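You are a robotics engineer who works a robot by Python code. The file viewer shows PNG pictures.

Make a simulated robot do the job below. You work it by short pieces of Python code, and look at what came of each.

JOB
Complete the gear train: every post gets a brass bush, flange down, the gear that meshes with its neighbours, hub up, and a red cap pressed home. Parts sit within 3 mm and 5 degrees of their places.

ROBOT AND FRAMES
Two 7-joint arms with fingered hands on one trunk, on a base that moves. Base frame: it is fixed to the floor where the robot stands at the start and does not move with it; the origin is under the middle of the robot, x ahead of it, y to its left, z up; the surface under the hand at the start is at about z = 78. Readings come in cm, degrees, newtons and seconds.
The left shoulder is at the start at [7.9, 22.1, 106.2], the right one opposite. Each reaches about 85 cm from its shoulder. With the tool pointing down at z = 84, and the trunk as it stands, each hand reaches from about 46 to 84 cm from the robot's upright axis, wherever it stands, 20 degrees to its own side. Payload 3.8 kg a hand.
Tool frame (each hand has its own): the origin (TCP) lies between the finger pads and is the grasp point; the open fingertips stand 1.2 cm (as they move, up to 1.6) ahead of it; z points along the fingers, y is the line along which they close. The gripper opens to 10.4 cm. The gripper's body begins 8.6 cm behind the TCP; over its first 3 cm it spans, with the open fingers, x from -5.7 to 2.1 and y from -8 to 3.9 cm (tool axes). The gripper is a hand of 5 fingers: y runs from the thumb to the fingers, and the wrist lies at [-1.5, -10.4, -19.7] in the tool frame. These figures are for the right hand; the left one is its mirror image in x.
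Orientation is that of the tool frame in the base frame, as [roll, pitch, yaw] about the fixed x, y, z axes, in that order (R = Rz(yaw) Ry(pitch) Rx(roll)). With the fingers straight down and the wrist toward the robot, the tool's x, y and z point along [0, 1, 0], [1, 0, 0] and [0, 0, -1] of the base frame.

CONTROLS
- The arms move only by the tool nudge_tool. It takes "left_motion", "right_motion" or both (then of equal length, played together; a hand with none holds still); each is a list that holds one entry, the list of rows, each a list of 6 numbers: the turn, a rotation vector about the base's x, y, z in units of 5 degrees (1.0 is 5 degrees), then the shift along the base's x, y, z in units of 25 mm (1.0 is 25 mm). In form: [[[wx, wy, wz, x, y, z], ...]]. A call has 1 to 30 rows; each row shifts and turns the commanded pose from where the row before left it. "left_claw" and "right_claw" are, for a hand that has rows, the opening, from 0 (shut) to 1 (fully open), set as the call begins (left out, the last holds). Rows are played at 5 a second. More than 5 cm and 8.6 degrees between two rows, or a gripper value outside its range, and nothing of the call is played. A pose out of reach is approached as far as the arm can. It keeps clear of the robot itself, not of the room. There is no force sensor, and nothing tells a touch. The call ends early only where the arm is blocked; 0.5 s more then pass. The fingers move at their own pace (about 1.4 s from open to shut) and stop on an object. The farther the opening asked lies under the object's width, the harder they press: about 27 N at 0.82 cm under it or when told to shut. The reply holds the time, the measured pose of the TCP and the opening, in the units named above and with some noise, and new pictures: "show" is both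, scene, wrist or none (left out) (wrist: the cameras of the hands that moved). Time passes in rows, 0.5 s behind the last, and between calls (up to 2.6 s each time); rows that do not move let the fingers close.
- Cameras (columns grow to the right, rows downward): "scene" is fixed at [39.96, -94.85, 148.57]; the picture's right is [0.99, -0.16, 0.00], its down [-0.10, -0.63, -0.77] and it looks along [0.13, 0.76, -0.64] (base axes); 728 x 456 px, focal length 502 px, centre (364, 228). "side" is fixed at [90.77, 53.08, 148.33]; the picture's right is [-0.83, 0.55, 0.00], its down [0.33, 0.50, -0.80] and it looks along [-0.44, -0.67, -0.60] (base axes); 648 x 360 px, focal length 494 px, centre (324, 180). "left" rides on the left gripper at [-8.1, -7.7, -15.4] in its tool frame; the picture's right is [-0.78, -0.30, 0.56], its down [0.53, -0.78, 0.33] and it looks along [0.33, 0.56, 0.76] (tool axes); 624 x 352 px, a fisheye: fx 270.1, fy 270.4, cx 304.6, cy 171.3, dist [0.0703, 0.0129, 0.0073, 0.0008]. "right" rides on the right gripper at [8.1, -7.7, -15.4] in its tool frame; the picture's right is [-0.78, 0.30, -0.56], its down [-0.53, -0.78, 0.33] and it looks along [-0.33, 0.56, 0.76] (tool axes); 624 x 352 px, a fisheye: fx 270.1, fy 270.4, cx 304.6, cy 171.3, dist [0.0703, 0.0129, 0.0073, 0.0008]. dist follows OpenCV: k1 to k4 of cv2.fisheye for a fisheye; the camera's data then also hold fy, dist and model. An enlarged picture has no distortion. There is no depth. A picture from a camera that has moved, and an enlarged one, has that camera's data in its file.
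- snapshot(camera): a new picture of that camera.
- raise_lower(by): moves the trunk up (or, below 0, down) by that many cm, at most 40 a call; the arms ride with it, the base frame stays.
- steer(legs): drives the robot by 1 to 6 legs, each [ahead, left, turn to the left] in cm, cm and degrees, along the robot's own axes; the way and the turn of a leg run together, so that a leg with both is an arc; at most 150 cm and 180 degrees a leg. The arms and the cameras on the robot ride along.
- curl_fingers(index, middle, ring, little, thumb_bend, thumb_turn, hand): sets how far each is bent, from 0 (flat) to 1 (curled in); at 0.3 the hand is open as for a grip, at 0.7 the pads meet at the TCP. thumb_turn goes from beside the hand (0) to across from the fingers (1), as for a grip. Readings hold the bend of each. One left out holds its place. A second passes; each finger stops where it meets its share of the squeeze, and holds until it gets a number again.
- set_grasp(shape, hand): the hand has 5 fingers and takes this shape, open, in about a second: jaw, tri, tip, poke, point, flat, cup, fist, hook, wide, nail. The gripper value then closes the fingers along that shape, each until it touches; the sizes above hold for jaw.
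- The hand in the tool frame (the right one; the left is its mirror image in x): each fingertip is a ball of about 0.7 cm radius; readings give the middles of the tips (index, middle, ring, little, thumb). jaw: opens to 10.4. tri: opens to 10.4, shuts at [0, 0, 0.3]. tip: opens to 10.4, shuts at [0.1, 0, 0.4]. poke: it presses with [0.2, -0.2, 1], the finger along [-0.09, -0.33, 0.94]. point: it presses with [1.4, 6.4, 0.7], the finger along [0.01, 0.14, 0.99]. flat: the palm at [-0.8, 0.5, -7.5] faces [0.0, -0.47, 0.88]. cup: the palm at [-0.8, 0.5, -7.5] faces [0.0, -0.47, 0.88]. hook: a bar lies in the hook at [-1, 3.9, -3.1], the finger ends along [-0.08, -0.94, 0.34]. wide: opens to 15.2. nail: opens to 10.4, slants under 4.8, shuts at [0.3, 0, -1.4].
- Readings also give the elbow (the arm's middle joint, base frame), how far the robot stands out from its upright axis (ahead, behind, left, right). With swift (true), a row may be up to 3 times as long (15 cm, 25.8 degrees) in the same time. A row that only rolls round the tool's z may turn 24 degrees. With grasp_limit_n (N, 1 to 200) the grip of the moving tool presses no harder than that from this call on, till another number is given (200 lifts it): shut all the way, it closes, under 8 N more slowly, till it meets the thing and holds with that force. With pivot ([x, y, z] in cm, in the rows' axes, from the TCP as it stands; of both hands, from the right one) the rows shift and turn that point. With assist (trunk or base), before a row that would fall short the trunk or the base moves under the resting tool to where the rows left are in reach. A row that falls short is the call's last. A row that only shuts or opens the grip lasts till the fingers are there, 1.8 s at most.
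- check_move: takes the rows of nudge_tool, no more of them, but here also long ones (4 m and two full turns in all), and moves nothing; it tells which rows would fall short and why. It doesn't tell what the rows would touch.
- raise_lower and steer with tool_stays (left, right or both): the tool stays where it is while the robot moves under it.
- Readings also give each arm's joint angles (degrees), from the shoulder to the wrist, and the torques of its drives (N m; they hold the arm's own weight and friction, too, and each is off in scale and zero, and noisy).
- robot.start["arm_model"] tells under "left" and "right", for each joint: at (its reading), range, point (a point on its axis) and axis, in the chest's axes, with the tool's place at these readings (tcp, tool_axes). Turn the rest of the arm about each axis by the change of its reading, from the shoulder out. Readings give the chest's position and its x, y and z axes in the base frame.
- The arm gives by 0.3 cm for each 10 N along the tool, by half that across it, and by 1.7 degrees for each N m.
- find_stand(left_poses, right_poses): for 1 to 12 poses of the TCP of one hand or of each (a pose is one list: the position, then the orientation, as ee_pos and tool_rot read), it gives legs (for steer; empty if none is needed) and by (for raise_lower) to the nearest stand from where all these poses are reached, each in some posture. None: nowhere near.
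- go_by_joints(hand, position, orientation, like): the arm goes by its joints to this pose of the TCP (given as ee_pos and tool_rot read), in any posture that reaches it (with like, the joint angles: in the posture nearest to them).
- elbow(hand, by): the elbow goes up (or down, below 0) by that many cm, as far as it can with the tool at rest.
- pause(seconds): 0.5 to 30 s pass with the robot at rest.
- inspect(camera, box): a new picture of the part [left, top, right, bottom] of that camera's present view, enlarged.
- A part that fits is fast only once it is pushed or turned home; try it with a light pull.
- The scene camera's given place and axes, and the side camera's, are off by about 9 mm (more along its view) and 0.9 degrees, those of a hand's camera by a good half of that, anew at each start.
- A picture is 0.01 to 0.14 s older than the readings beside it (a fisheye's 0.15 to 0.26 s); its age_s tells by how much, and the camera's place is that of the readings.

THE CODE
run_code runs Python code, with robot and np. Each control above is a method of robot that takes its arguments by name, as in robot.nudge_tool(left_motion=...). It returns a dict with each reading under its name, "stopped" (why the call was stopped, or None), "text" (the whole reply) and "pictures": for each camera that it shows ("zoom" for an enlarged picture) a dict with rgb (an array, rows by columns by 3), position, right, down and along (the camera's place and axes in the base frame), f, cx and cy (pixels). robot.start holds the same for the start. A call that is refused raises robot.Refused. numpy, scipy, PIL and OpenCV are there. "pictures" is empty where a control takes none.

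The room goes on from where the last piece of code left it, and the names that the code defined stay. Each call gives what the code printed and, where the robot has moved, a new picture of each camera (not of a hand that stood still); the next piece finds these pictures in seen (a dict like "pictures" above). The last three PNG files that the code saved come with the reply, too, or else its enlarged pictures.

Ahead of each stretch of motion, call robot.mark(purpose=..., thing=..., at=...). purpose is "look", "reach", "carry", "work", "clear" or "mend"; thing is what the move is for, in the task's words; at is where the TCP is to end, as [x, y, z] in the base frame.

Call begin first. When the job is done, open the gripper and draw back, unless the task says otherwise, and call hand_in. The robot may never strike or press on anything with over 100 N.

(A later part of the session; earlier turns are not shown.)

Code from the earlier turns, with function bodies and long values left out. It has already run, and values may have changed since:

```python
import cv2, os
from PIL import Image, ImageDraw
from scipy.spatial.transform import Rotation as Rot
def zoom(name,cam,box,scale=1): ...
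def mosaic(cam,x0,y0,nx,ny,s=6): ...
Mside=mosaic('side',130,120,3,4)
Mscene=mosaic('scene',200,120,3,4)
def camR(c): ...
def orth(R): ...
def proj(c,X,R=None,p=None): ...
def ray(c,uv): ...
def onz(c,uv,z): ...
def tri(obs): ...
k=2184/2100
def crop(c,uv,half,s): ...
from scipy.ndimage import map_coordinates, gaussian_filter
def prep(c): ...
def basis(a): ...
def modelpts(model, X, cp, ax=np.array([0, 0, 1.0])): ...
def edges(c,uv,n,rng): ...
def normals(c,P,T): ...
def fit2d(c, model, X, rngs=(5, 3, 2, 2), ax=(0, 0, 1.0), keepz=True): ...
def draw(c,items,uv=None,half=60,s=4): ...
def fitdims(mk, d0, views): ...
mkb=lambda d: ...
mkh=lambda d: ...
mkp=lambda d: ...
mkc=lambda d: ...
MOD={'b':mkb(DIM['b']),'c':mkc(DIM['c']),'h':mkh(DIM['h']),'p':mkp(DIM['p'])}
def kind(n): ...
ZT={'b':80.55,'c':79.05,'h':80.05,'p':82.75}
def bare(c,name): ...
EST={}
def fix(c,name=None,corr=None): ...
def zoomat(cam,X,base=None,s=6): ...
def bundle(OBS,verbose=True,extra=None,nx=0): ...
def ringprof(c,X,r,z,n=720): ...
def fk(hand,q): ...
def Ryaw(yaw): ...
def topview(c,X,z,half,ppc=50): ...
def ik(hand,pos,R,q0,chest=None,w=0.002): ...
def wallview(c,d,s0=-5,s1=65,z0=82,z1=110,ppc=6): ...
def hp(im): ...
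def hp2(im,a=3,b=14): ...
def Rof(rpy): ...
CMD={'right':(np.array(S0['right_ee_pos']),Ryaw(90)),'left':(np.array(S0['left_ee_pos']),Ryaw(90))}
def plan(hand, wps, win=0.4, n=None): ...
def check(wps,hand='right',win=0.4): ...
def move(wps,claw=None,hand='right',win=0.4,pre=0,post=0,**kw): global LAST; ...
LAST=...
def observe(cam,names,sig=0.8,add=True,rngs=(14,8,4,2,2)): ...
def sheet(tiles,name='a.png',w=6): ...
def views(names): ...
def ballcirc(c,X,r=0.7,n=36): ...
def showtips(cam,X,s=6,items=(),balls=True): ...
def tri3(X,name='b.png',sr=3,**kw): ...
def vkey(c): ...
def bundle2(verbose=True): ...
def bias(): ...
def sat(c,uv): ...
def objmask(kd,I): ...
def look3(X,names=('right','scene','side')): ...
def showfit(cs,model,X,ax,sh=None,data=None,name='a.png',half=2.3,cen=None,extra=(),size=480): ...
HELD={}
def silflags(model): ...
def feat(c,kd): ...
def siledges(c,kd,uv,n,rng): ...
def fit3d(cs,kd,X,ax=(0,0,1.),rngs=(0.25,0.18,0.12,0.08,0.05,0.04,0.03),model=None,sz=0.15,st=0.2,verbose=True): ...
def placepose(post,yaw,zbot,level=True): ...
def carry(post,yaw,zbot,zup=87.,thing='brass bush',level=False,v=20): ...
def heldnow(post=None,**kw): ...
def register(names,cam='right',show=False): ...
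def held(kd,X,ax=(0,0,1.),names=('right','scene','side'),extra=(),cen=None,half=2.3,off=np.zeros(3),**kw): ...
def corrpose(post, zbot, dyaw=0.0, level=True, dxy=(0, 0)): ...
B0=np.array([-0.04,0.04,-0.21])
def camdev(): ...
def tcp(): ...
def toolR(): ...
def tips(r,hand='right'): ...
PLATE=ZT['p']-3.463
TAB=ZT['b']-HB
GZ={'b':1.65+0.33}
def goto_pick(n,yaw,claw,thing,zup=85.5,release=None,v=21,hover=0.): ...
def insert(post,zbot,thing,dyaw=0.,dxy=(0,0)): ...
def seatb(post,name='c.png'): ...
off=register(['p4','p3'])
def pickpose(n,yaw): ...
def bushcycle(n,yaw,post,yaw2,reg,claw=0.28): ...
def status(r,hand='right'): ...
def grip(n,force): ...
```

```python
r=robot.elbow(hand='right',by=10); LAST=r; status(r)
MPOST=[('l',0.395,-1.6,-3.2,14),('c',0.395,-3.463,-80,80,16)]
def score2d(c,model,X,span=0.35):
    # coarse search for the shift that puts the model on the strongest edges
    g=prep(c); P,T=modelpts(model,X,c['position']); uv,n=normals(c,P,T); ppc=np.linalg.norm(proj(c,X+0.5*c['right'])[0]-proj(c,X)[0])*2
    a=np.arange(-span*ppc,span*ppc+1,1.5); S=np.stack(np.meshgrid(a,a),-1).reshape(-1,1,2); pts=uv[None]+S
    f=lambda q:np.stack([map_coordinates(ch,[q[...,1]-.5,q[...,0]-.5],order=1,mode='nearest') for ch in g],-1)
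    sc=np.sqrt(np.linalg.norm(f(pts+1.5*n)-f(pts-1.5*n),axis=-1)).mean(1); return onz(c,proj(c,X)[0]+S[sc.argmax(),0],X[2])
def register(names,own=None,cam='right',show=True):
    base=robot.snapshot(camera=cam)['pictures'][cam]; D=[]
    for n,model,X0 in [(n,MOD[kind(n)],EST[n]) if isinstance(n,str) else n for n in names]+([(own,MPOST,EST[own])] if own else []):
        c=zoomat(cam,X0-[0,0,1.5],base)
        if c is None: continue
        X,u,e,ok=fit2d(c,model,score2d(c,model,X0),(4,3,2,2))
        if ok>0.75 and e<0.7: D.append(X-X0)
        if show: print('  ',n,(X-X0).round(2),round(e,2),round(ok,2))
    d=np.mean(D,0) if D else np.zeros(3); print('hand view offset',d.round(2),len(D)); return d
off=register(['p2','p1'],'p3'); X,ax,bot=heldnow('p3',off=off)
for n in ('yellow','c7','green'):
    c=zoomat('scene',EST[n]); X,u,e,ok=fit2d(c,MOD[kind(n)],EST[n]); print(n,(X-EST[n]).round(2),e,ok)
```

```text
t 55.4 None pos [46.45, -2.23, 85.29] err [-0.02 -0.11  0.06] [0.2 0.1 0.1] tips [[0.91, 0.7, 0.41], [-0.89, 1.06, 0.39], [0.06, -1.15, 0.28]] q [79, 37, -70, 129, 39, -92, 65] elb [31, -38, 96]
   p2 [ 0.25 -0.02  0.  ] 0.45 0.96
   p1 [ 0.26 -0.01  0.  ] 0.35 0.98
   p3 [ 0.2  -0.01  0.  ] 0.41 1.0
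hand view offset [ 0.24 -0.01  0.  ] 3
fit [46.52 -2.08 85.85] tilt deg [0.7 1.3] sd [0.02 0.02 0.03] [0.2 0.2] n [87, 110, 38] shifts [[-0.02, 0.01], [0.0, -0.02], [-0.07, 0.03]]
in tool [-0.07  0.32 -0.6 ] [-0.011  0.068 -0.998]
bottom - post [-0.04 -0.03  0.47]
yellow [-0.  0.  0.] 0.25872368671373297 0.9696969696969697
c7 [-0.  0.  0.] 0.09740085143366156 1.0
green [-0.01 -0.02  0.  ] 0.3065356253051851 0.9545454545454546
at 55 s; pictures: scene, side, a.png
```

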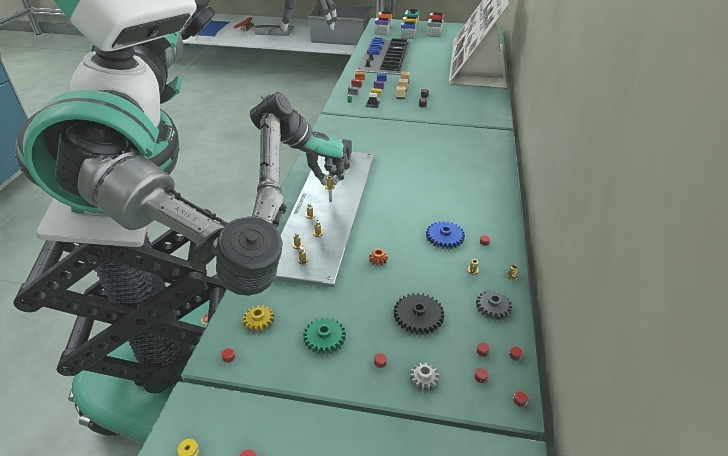

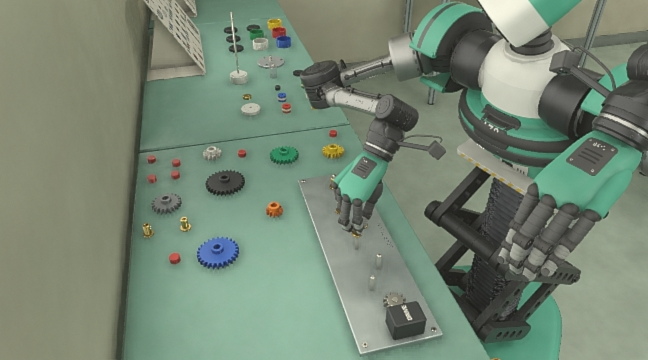

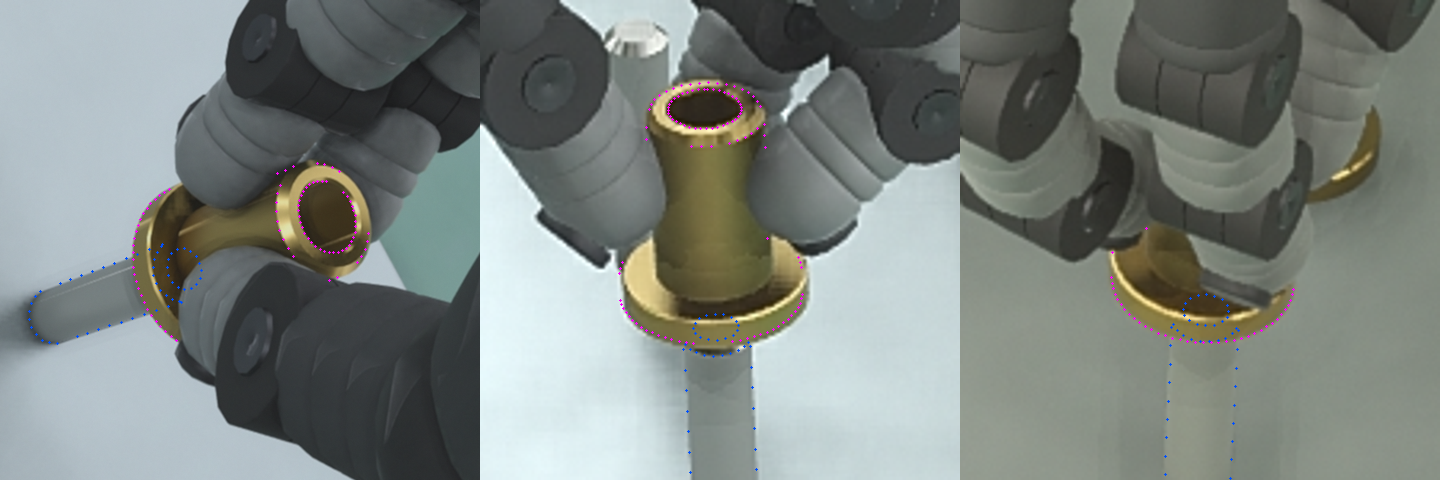

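```python
insert('p3',PLATE+0.03,'brass bush')
assert seatb('p3')
goto_pick('b3',85,0.26,'brass bush',release='brass bush')
HS=zoomat('scene',tcp()+[0,0,5],s=4); HD=zoomat('side',tcp()+[0,0,5],s=4); HPOSE=(tcp().copy(),toolR().copy(),LAST['right_fingertips'])
im=Image.fromarray(HS['rgb']).resize((1456,912),Image.BICUBIC); D=ImageDraw.Draw(im)
for y in range(-8,9):
    for z in range(-14,3):
        q=proj(HS,tcp()+toolR()@[-0.9,y,z])[0]*2; r_=3 if (y%5==0 or z%5==0) else 1.5; D.ellipse([q[0]-r_,q[1]-r_,q[0]+r_,q[1]+r_],fill=(255,0,0) if y%5==0 and z%5==0 else (255,255,0))
im.save('a.png'); Image.fromarray(HD['rgb']).resize((1296,720),Image.BICUBIC).save('b.png')
```

```text
t 57.7 None pos [46.66, -2.22, 81.42] err [ 0.17 -0.09  0.09] [0.1 0.1 0.2] tips [[1.0, 0.79, 0.4], [-0.89, 1.06, 0.39], [0.06, -1.15, 0.28]] q [75, 40, -74, 129, 33, -86, 67] elb [29, -38, 95]
fit [46.64 -2.16 82.08] tilt deg [-0.  -0.3] sd [0.02 0.02 0.03] [0.4 0.3] n [32, 44, 32] shifts [[0.03, -0.02], [-0.06, 0.05], [0.06, 0.03]]
seat [ 0.1  -0.06  0.16] camdev [ 0.11 -0.13  0.16]
t 59.4 None pos [46.66, -2.24, 81.43] err [ 0.17 -0.11  0.1 ] [0.  0.1 0.2] tips [[0.82, 2.11, 0.42], [-0.89, 2.11, 0.41], [-0.02, -2.21, 0.3]] q [75, 40, -74, 129, 33, -86, 66] elb [29, -38, 95]
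t 62.8 None pos [72.53, -28.07, 80.08] err [0.16 0.12 0.02] [ 0.1 -0.1  0.2] tips [[0.82, 2.11, 0.42], [-0.89, 2.11, 0.41], [-0.02, -2.21, 0.3]] q [81, 40, -62, 68, 51, -62, 31] elb [31, -39, 98]
at 63 s; pictures: scene, right, side, c.png, a.png, b.png
```

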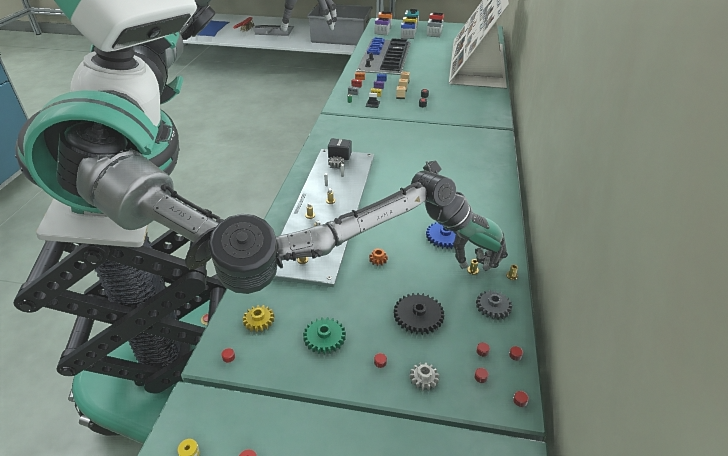

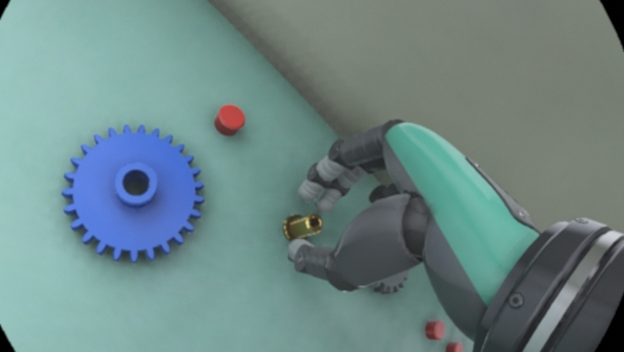

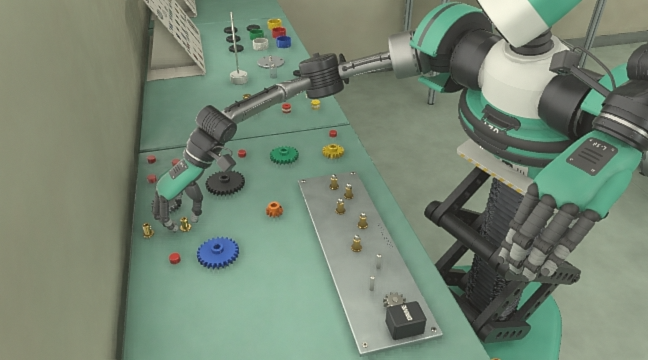

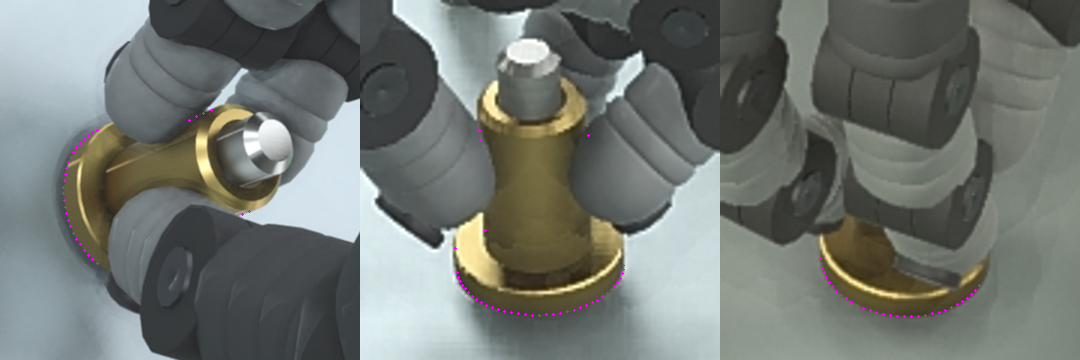

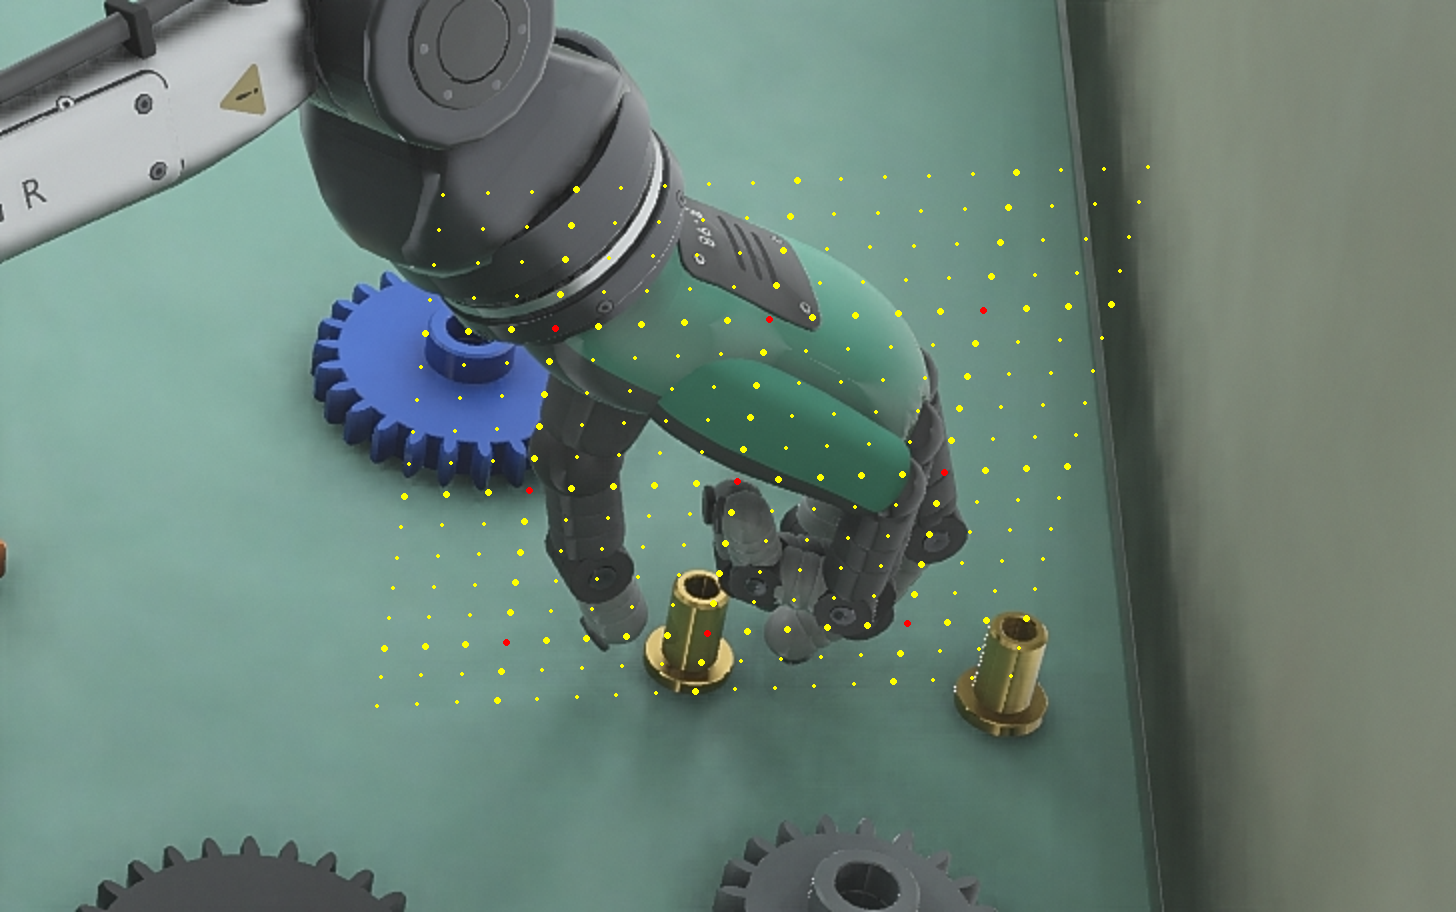

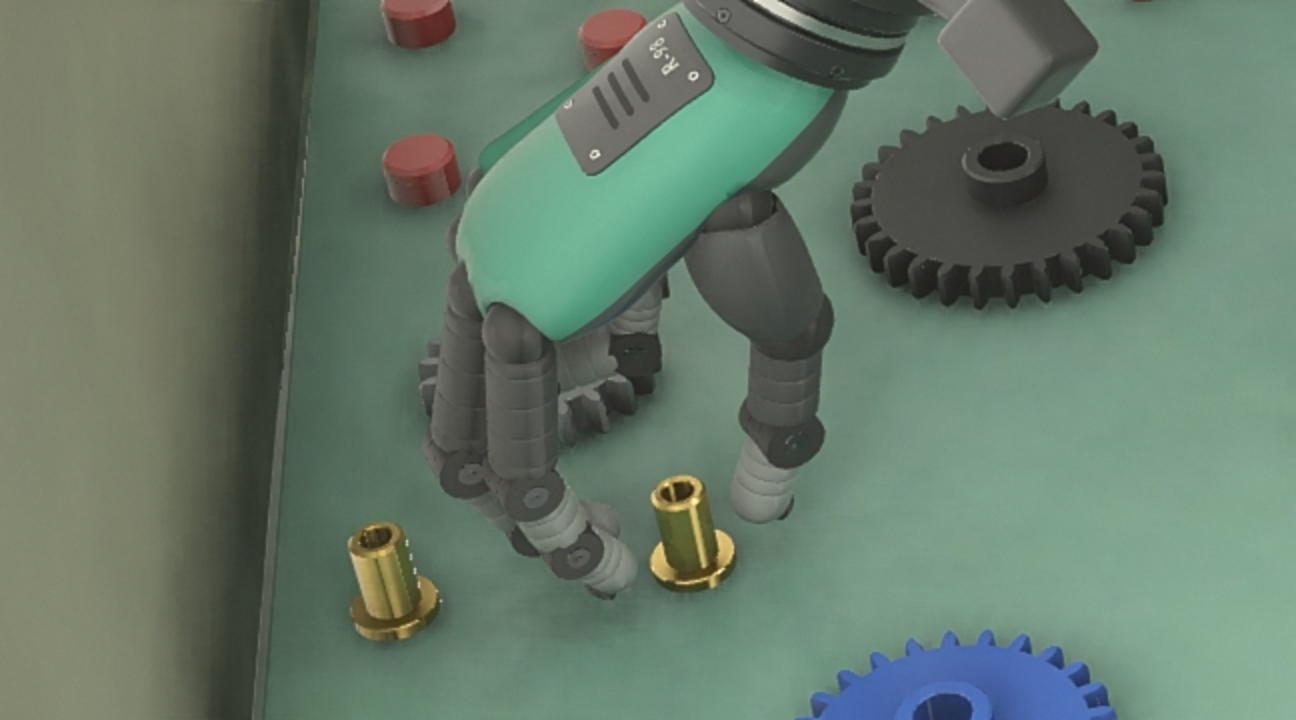

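```python
grip('b3',9)
X,ax=held('b',EST['b3']); os.replace('a.png','b.png')
t=np.array(LAST['right_fingertips']); assert np.linalg.norm(HELD['p'][:2])<0.4 and t[[0,1],1].mean()-t[4,1]>1.7
HELD['p']=np.array([HELD['p'][0]-0.05,0.15,HELD['p'][2]]); HELD['a']=np.array([-0.03,0.055,-0.998])
carry('p2',105,ZT['p']+0.55,level=True)
off=register(['p1'],'p2'); X,ax,bot=heldnow('p2',off=off)
```

```text
t 64.7 None pos [72.52, -28.07, 80.09] err [0.15 0.12 0.03] [ 0.1 -0.1  0.2] tips [[0.95, 0.7, 0.45], [-0.94, 0.97, 0.44], [0.01, -1.18, 0.17]] q [81, 40, -62, 68, 51, -62, 31] elb [31, -39, 98]
fit [ 72.74 -28.27  80.74] tilt deg [ 3.5 -2.7] sd [0.02 0.02 0.03] [0.2 0.2] n [89, 74, 109] shifts [[0.01, -0.01], [0.01, 0.05], [0.03, 0.01]]
in tool [-0.05  0.37 -0.68] [-0.042  0.066 -0.997]
t 68.3 None pos [45.91, 4.2, 85.24] err [-0.15 -0.24  0.01] [0.  0.3 0.2] tips [[0.84, 0.62, 0.22], [-0.94, 0.97, 0.44], [-0.03, -1.08, 0.33]] q [82, 24, -75, 122, 36, -95, 70] elb [34, -32, 97]
   p1 [ 0.13 -0.04  0.  ] 0.43 0.96
   p2 [ 0.1 -0.   0. ] 0.24 1.0
hand view offset [ 0.11 -0.02  0.  ] 2
fit [45.94  4.29 86.  ] tilt deg [-0.6 -0.7] sd [0.02 0.02 0.02] [0.2 0.2] n [93, 107, 37] shifts [[0.01, -0.01], [-0.04, 0.03], [-0.0, 0.04]]
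in tool [-0.18 -0.   -0.77] [-0.039  0.041 -0.998]
bottom - post [-0.22 -0.06  0.63]
at 68 s; pictures: scene, right, side, b.png, a.png
```

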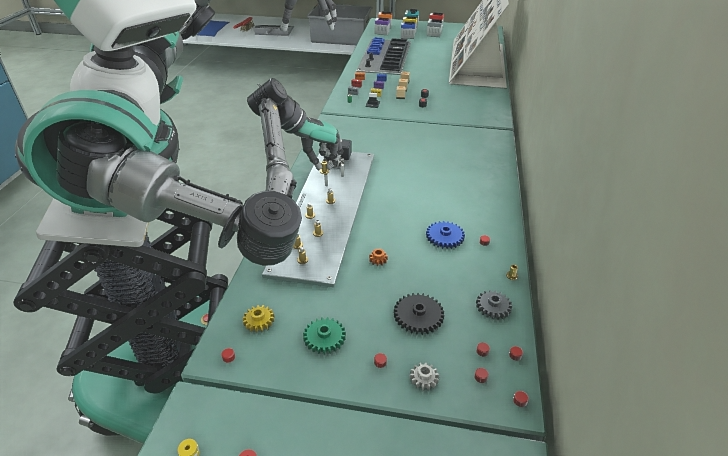

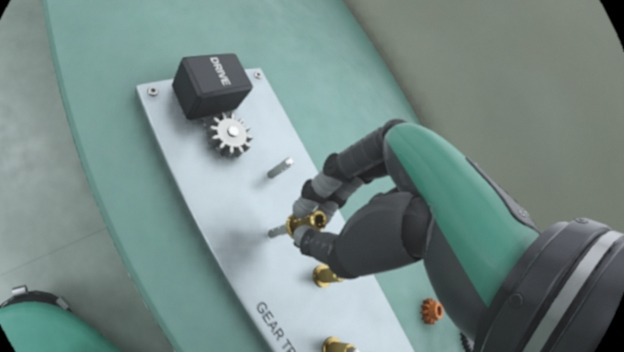

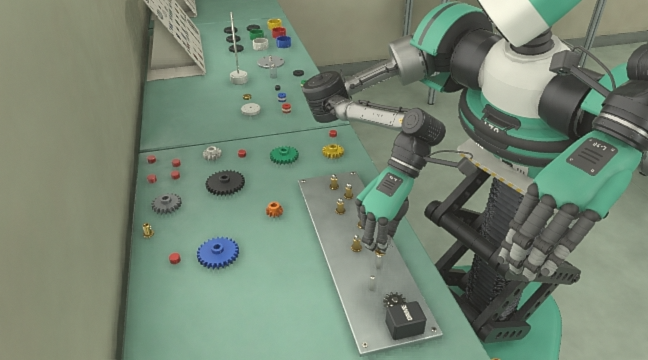

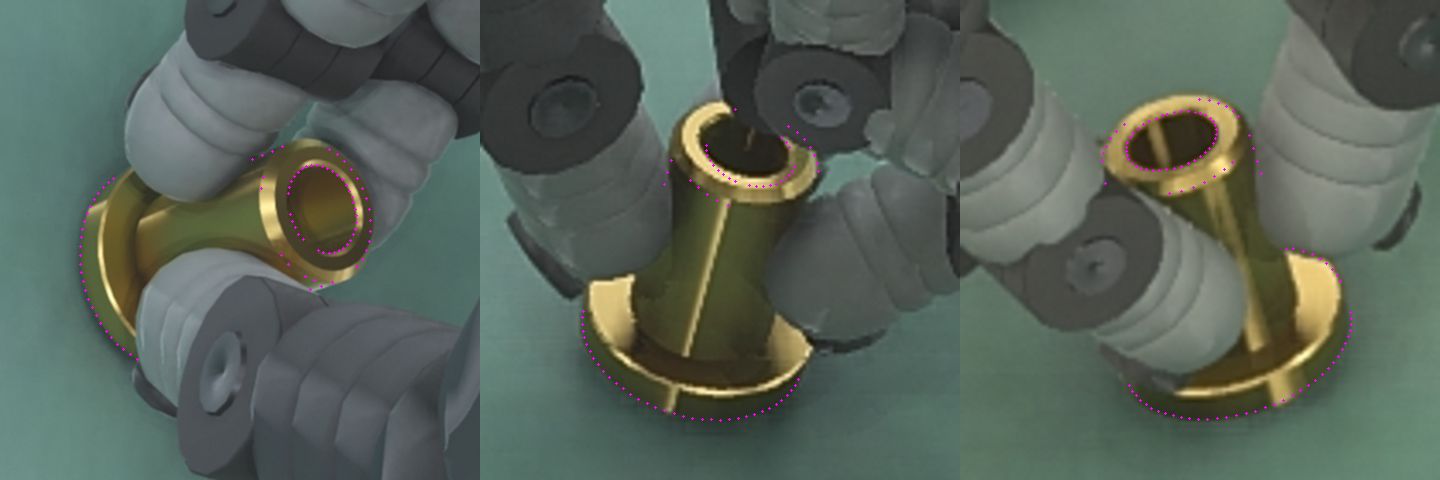

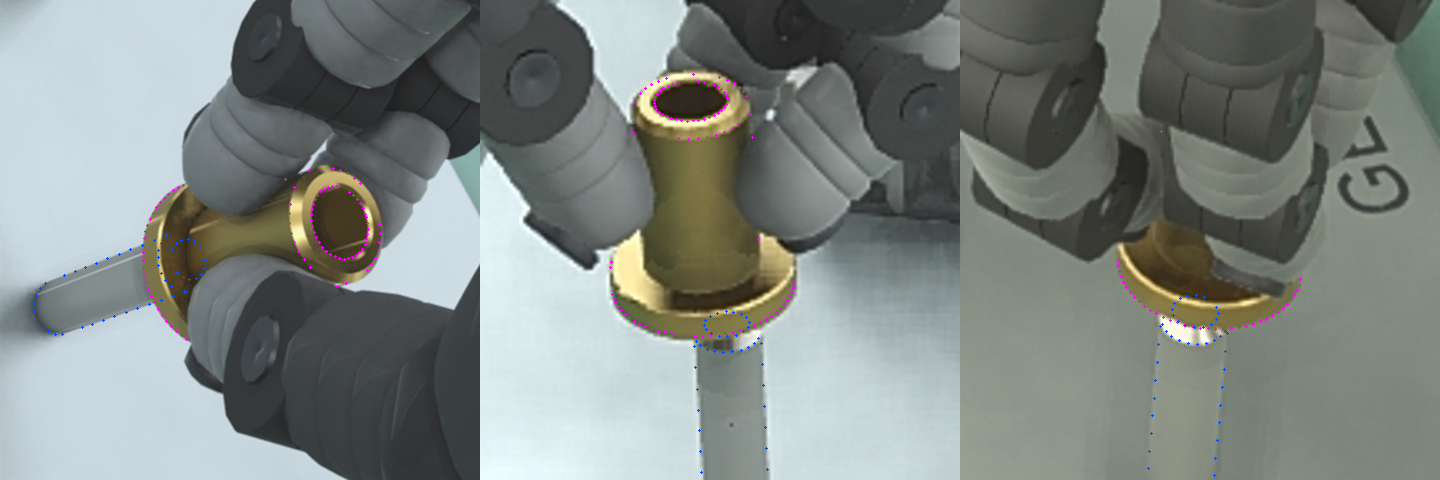

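```python
def approach(post,thing,reg,gap=0.12,dyaw=0.,own=True):
    p,R=corrpose(post,ZT['p']+gap,dyaw)
    robot.mark(purpose='carry',thing=thing,at=(p+B0-[0,0,3.5]).tolist())
    move([(p+[0,0,min(0.25,max(0.02,CMD['right'][0][2]-p[2]-0.1))],R,2,15),(p,R,1.5)])
    off=register(reg,post if own else None,show=False); return heldnow(post,off=off)
def godown(post,zbot,tol=0.12):
    p,R=corrpose(post,zbot,level=False); p0=CMD['right'][0]
    move([(np.r_[p[:2],p0[2]-0.1],R,1.0),(np.r_[p[:2],p0[2]-0.7],R,2.5),(p,R,5)])
X,ax,bot=approach('p2','brass bush',['p1'])
if np.linalg.norm((bot-EST['p2'])[:2])<0.15:
    godown('p2',PLATE+0.03); print(seatb('p2'))
```

```text
t 69.4 None pos [46.24, 4.44, 84.57] err [-0.06 -0.08 -0.15] [ 0.2 -0.2  0.1] tips [[0.92, 0.67, 0.33], [-0.94, 0.97, 0.44], [-0.03, -1.08, 0.33]] q [82, 24, -75, 121, 36, -95, 70] elb [34, -31, 97]
hand view offset [ 0.24 -0.04  0.  ] 2
fit [46.3   4.36 85.42] tilt deg [-0.2 -0.4] sd [0.02 0.02 0.03] [0.2 0.2] n [87, 113, 31] shifts [[0.0, 0.01], [0.01, -0.0], [-0.02, 0.08]]
in tool [-0.29  0.2  -0.68] [-0.044  0.037 -0.998]
bottom - post [ 0.11 -0.02  0.05]
t 71.1 None pos [46.2, 4.43, 81.2] err [ 0.01 -0.11 -0.05] [ 0.3 -0.2  0.1] tips [[0.84, 0.52, 0.4], [-0.94, 0.97, 0.44], [-0.03, -1.08, 0.33]] q [79, 25, -78, 120, 32, -92, 70] elb [33, -32, 95]
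fit [46.29  4.34 81.95] tilt deg [0.2 0. ] sd [0.03 0.02 0.03] [0.5 0.3] n [32, 45, 30] shifts [[0.03, -0.0], [-0.04, 0.03], [0.06, 0.06]]
seat [ 0.1  -0.05  0.04] camdev [-0.04 -0.23 -0.06]
True
at 71 s; pictures: scene, right, side, a.png, c.png
```

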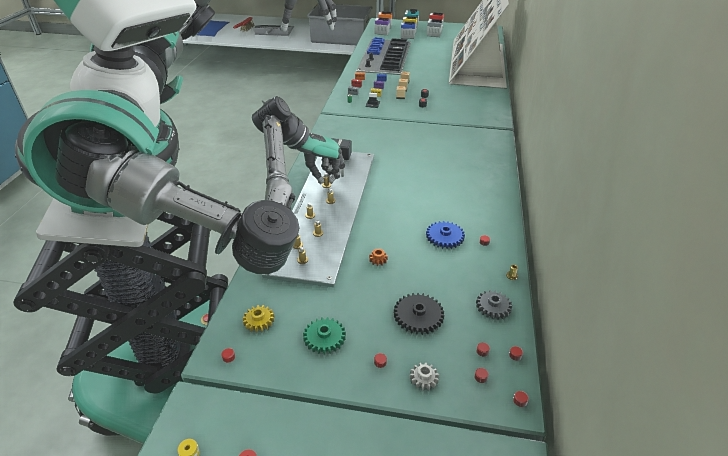

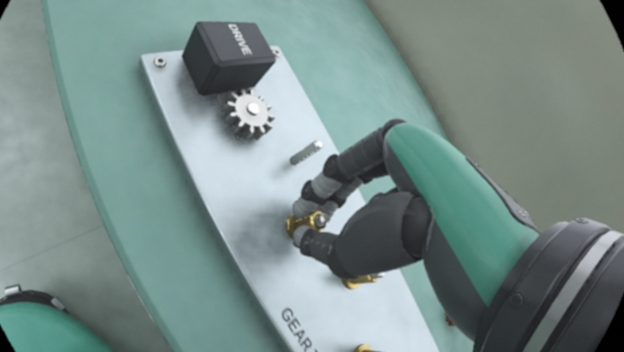

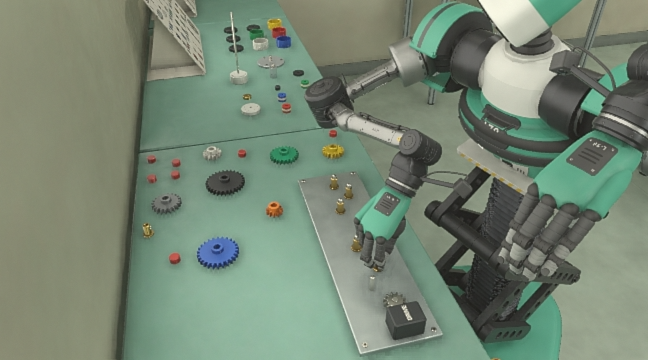

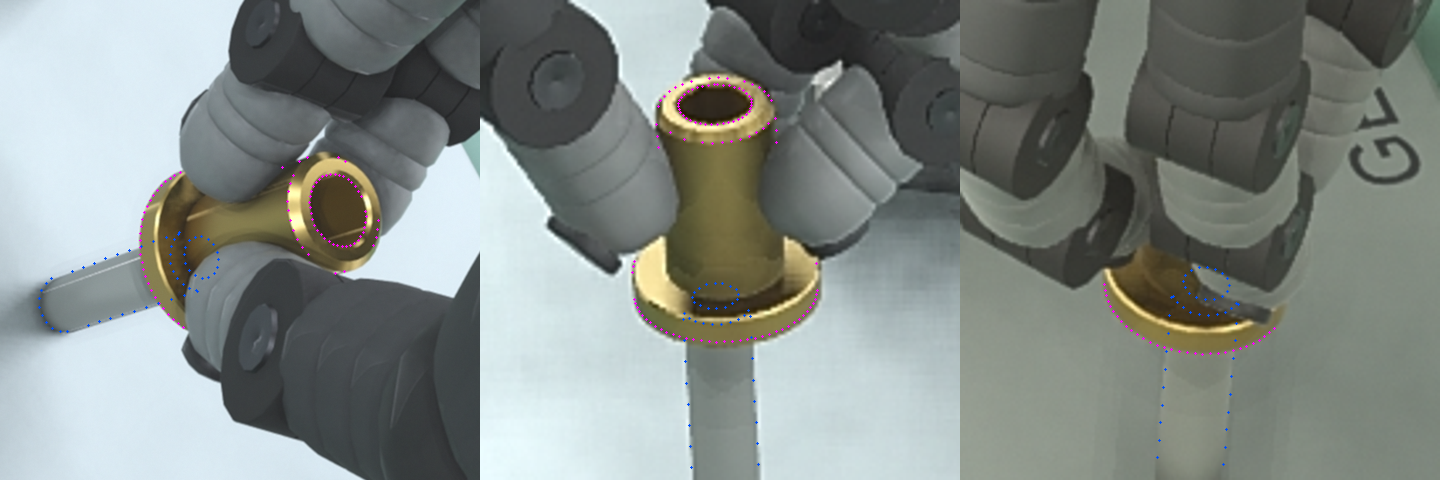

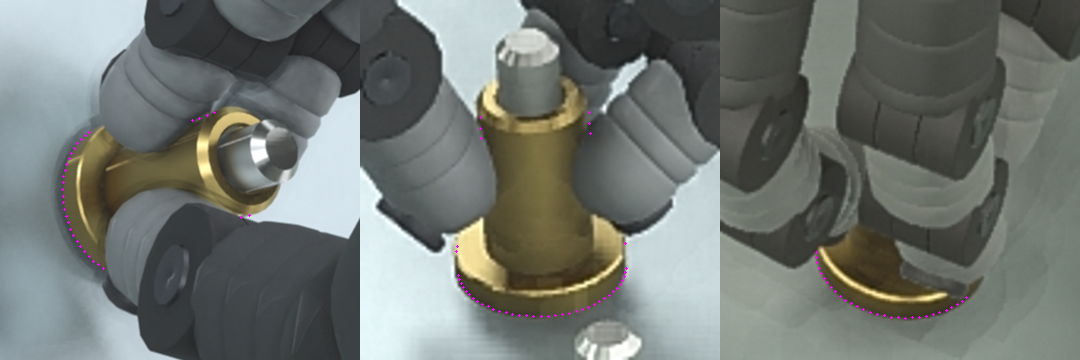

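```python
Mc=fix(Mscene,'scene'); Ms=fix(Mside,'side')
W1=onz(Mc,np.array([1810,65])*k,TAB); W2=onz(Mc,np.array([1983,1750])*k,TAB); wd=(W1-W2)/np.linalg.norm(W1-W2); wn=np.array([wd[1],-wd[0],0]); WALL=W2+1.8*wn
print({n:round(float((WALL-EST[n])@wn),2) for n in ('b4','c3','c5','c6','grey','c2','c4')})
def Rt(yaw,tilt=0,roll=0): return Ryaw(yaw)@Rot.from_euler('xy',[-tilt,roll],degrees=True).as_matrix()
def wallgap(p,R,ytip):
    pts=[([-0.9,ytip+3.2-0.0,-3.3],0.8),([0.9,ytip+3.0,-2.8],0.8),([-0.9,3.6,-8],1.1),([1.0,3.3,-7.5],1.1),([-2.7,3.3,-7.5],1.1),([-4.5,2.8,-7],1.1),([-2.7,3.3,-2.5],0.8),([8.1,-7.7,-15.4],3.0)]
    return np.round([(WALL-(p+R@q))@wn-r for q,r in pts],2)
R=Rt(75,18); fwd=Ryaw(75)[:,1]
p=np.r_[EST['b4'][:2],TAB+1.75+0.39]-0.38*fwd-0.06*Ryaw(75)[:,0]
print(wallgap(p,R,1.9))
p0,R0=CMD['right']
robot.mark(purpose='clear',thing='brass bush',at=[float(p0[0]),float(p0[1]),85.5]); move([],claw=0.22,pre=1)
robot.mark(purpose='reach',thing='brass bush',at=p.tolist())
move([(np.r_[p0[:2],85],R0,14),(np.r_[p0[:2]+[1,-1],86],R0,21),(np.r_[p[:2],85]-2.5*fwd,R,21),(np.r_[p[:2],83.0]-B0,R,8)])
PICK=(p,R)
cs=tri3(tcp()+[0,0,1],items=[(MOD['b'],EST['b4'])],sr=2.5)
```

```text
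{'b4': 5.07, 'c3': 5.05, 'c5': 5.35, 'c6': 10.39, 'grey': 8.82, 'c2': 11.1, 'c4': 10.83}
[ 0.76  0.92  3.33  3.59  3.33  3.52  2.09 15.08]
t 72.8 None pos [46.21, 4.45, 81.22] err [ 0.02 -0.09 -0.03] [ 0.3 -0.2  0.1] tips [[0.89, 1.85, 0.36], [-0.86, 1.94, 0.2], [-0.04, -1.9, 0.38]] q [79, 25, -78, 120, 32, -92, 70] elb [33, -32, 95]
t 76.6 None pos [79.23, -30.81, 82.94] err [ 0.05 -0.12 -0.06] [-0.1  0.  -0. ] tips [[0.89, 1.85, 0.36], [-0.86, 1.97, 0.46], [-0.04, -1.9, 0.38]] q [83, 37, -65, 62, 31, -50, 50] elb [32, -37, 98]
at 77 s; pictures: scene, right, side, b.png
```

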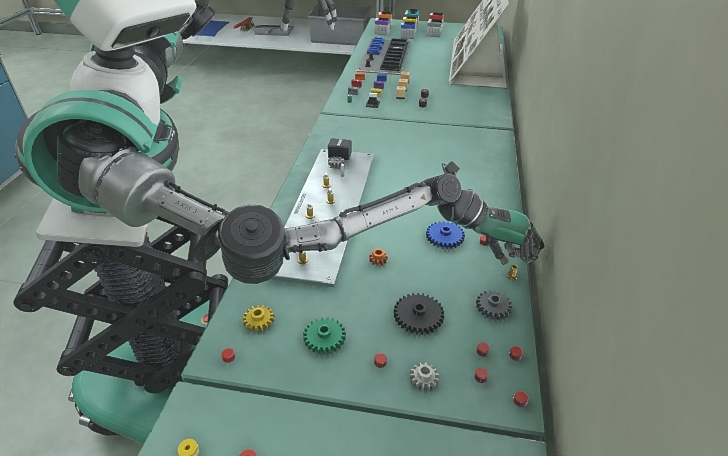

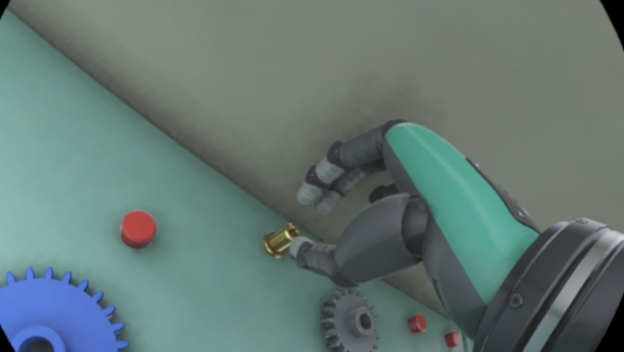

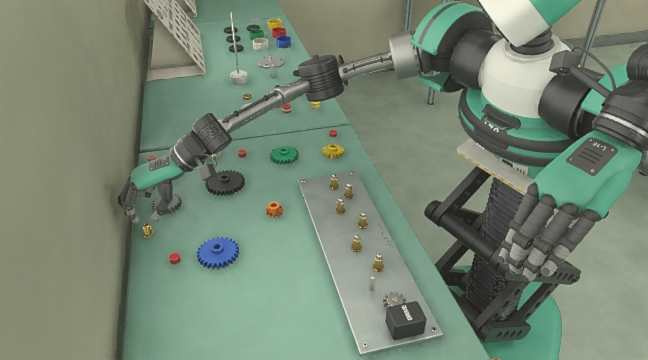

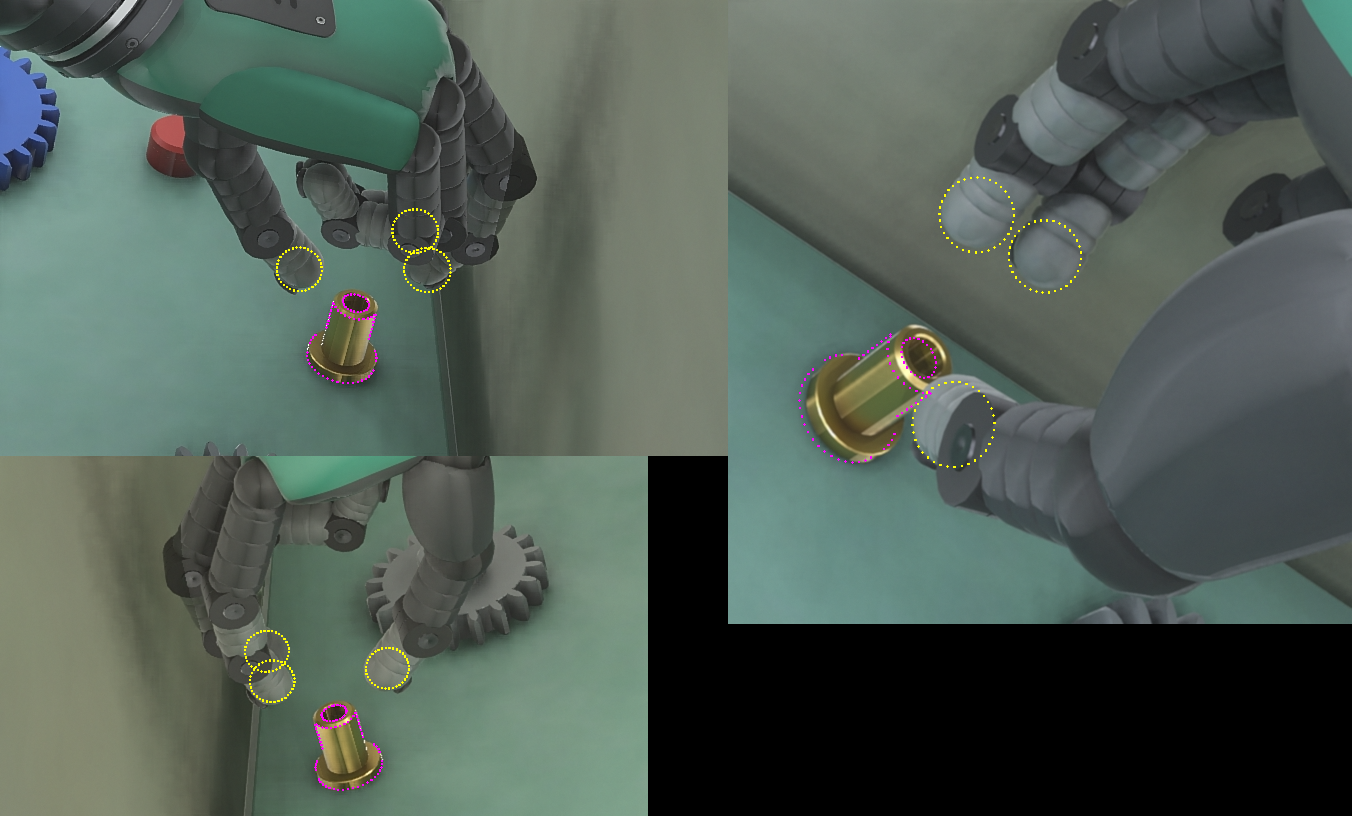

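```python
Xk,e=tri([(cs['scene'],(537,178)),(cs['side'],(163,105))]); gapw=(WALL-Xk)@wn; print(Xk,e,gapw,toolR().T@(Xk-tcp()))
if gapw>0.35:
    p,R=PICK; move([(p-B0,R,6)])
    grip('b4',9)
    X,ax=held('b',EST['b4'])
```

```text
[ 83.10335705 -32.90490448  87.52298469] [np.float64(0.02563217834515021), np.float64(0.025632178345171012)] 1.0115261024792117 [-1.12948326  5.54413989 -2.9543473 ]
t 77.9 None pos [79.14, -30.84, 80.23] err [-0.04 -0.15  0.01] [-0.  -0.1 -0. ] tips [[0.89, 1.85, 0.36], [-0.79, 1.87, 0.34], [-0.04, -1.9, 0.38]] q [82, 36, -68, 60, 29, -47, 53] elb [32, -37, 98]
t 79.6 None pos [79.14, -30.85, 80.27] err [-0.04 -0.16  0.05] [-0.  -0.1 -0. ] tips [[0.89, 0.94, 0.4], [-0.9, 1.19, 0.29], [-0.05, -0.88, 0.32]] q [82, 36, -68, 60, 29, -47, 53] elb [32, -37, 98]
fit [ 79.44 -30.96  80.86] tilt deg [-5.8  0. ] sd [0.02 0.02 0.03] [0.2 0.2] n [91, 50, 86] shifts [[0.04, -0.0], [0.02, -0.02], [0.04, 0.17]]
in tool [-0.2   0.5  -0.52] [-0.026  0.216 -0.976]
at 80 s; pictures: scene, right, side, a.png
```

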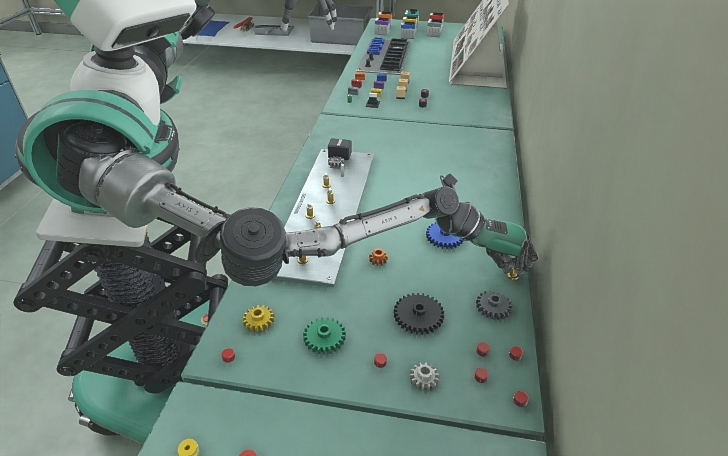

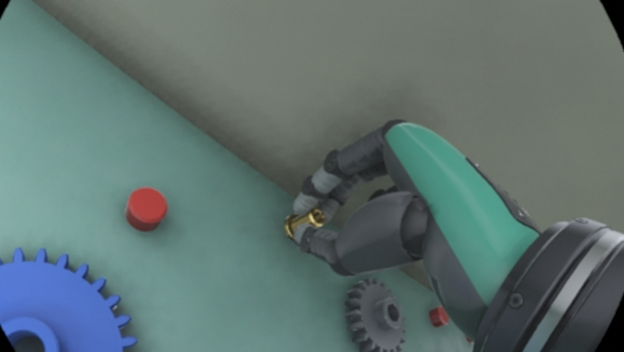

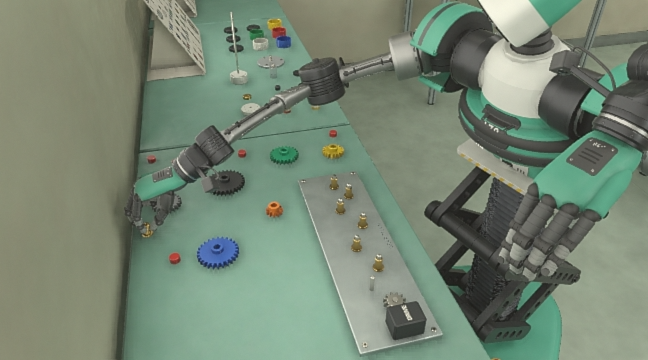

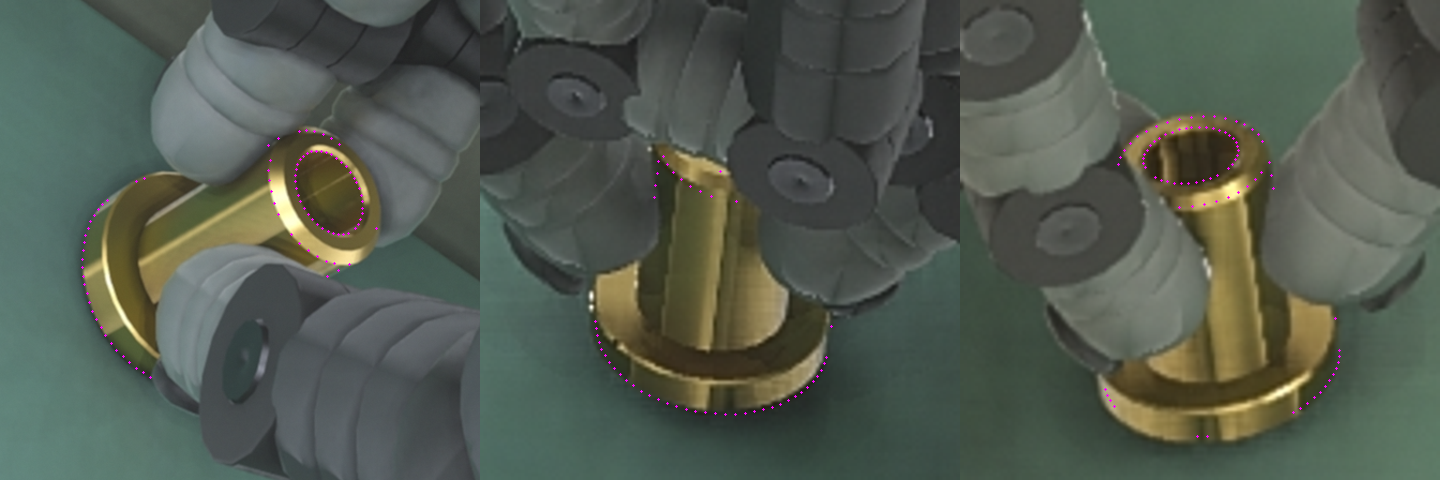

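```python
HELD['p']=np.array([-0.2,0.45,-0.55]); HELD['a']=np.array([-0.03,0.16,-0.986])
carry('p1',105,ZT['p']+0.8,level=True)
off=register([],'p1'); X,ax,bot=heldnow('p1',off=off,rngs=(0.35,0.3,0.25,0.18,0.12,0.08,0.05,0.04,0.03))
```

```text
t 83.4 None pos [50.18, 7.86, 85.45] err [ 0.02 -0.14 -0.11] [-0.1  0.5 -0.3] tips [[0.91, 0.82, 0.49], [-0.9, 1.18, 0.37], [-0.12, -0.96, 0.37]] q [83, 19, -77, 113, 30, -90, 69] elb [35, -29, 96]
   p1 [0.3  0.01 0.  ] 0.16 1.0
hand view offset [0.3  0.01 0.  ] 1
fit [50.37  7.88 86.03] tilt deg [2.  1.2] sd [0.02 0.02 0.02] [0.2 0.2] n [95, 109, 35] shifts [[0.0, 0.0], [-0.01, 0.0], [-0.03, 0.05]]
in tool [-0.25  0.53 -0.39] [-0.019  0.198 -0.98 ]
bottom - post [-0.28 -0.08  0.66]
at 83 s; pictures: scene, right, side, a.png
```

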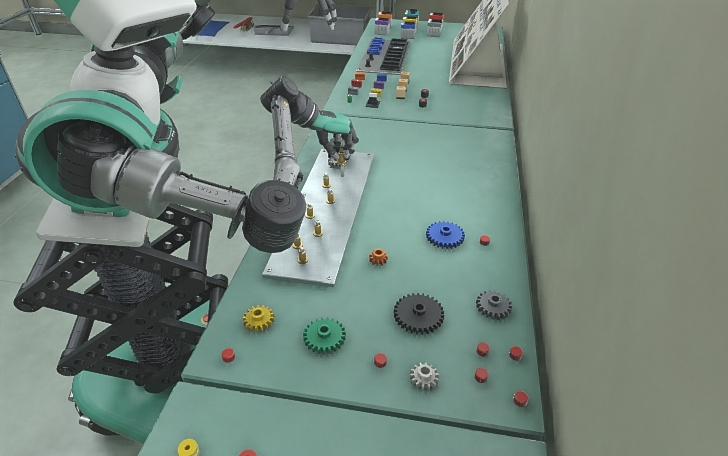

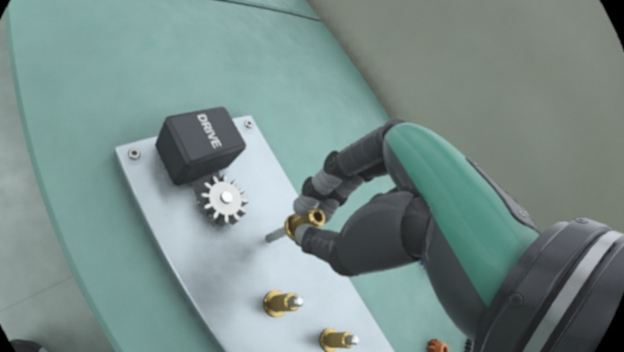

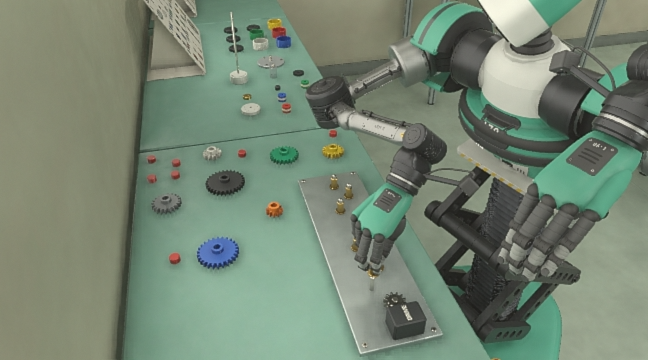

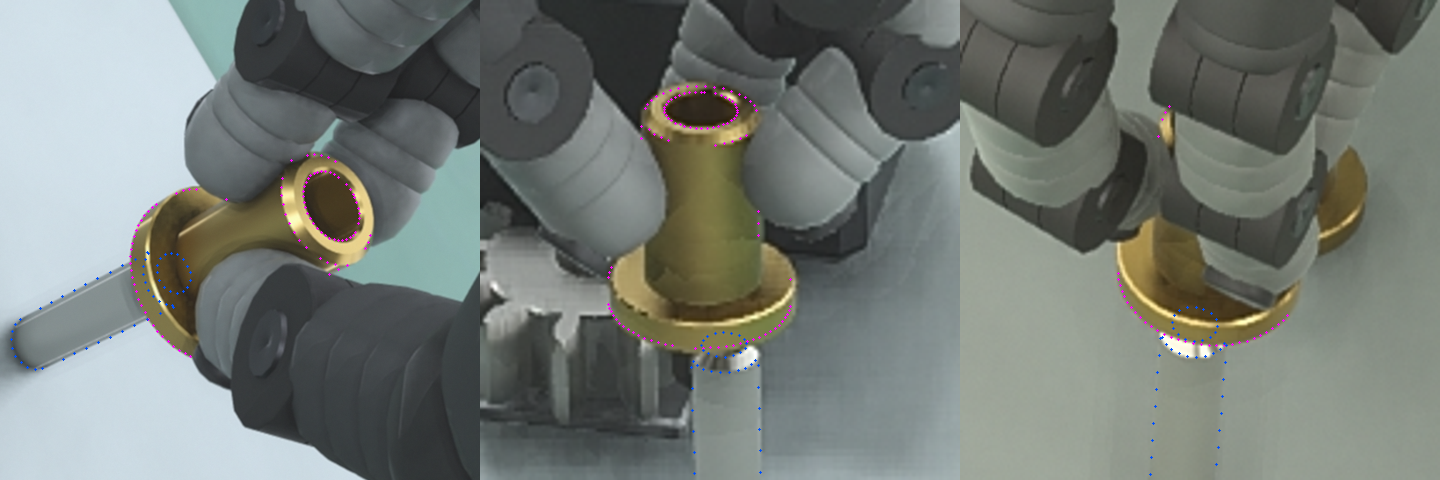

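```python
HELD['X']=HELD['X']+[0.08,0,0]
X,ax,bot=approach('p1','brass bush',[],gap=0.18)
if np.linalg.norm((bot-EST['p1'])[:2])<0.15:
    godown('p1',PLATE+0.03); print(seatb('p1'))
```

```text
t 84.6 None pos [50.28, 8.04, 85.07] err [-0.  0. -0.] [-0.1  0.4 -0.2] tips [[0.91, 0.82, 0.49], [-0.9, 1.18, 0.37], [-0.12, -0.96, 0.37]] q [82, 19, -78, 114, 26, -89, 71] elb [35, -29, 96]
hand view offset [ 0.2  -0.16  0.  ] 1
fit [50.44  8.   85.6 ] tilt deg [-0.1  0.1] sd [0.02 0.02 0.02] [0.2 0.2] n [90, 109, 42] shifts [[0.01, -0.0], [-0.04, 0.03], [-0.02, 0.08]]
in tool [-0.29  0.38 -0.46] [-0.017  0.196 -0.98 ]
bottom - post [-0.11  0.08  0.23]
t 86.7 None pos [50.48, 7.78, 81.39] err [ 0.08 -0.17 -0.03] [-0.1  0.4 -0.1] tips [[0.91, 0.82, 0.49], [-0.9, 1.18, 0.37], [-0.12, -0.96, 0.37]] q [79, 20, -80, 113, 22, -86, 72] elb [34, -30, 95]
fit [50.64  7.79 82.02] tilt deg [-0.2 -0.2] sd [0.03 0.02 0.03] [0.5 0.4] n [34, 50, 29] shifts [[0.05, 0.01], [-0.05, 0.01], [0.1, 0.14]]
seat [ 0.08 -0.13  0.11] camdev [ 0.09 -0.12  0.07]
True
at 87 s; pictures: scene, right, side, a.png, c.png
```

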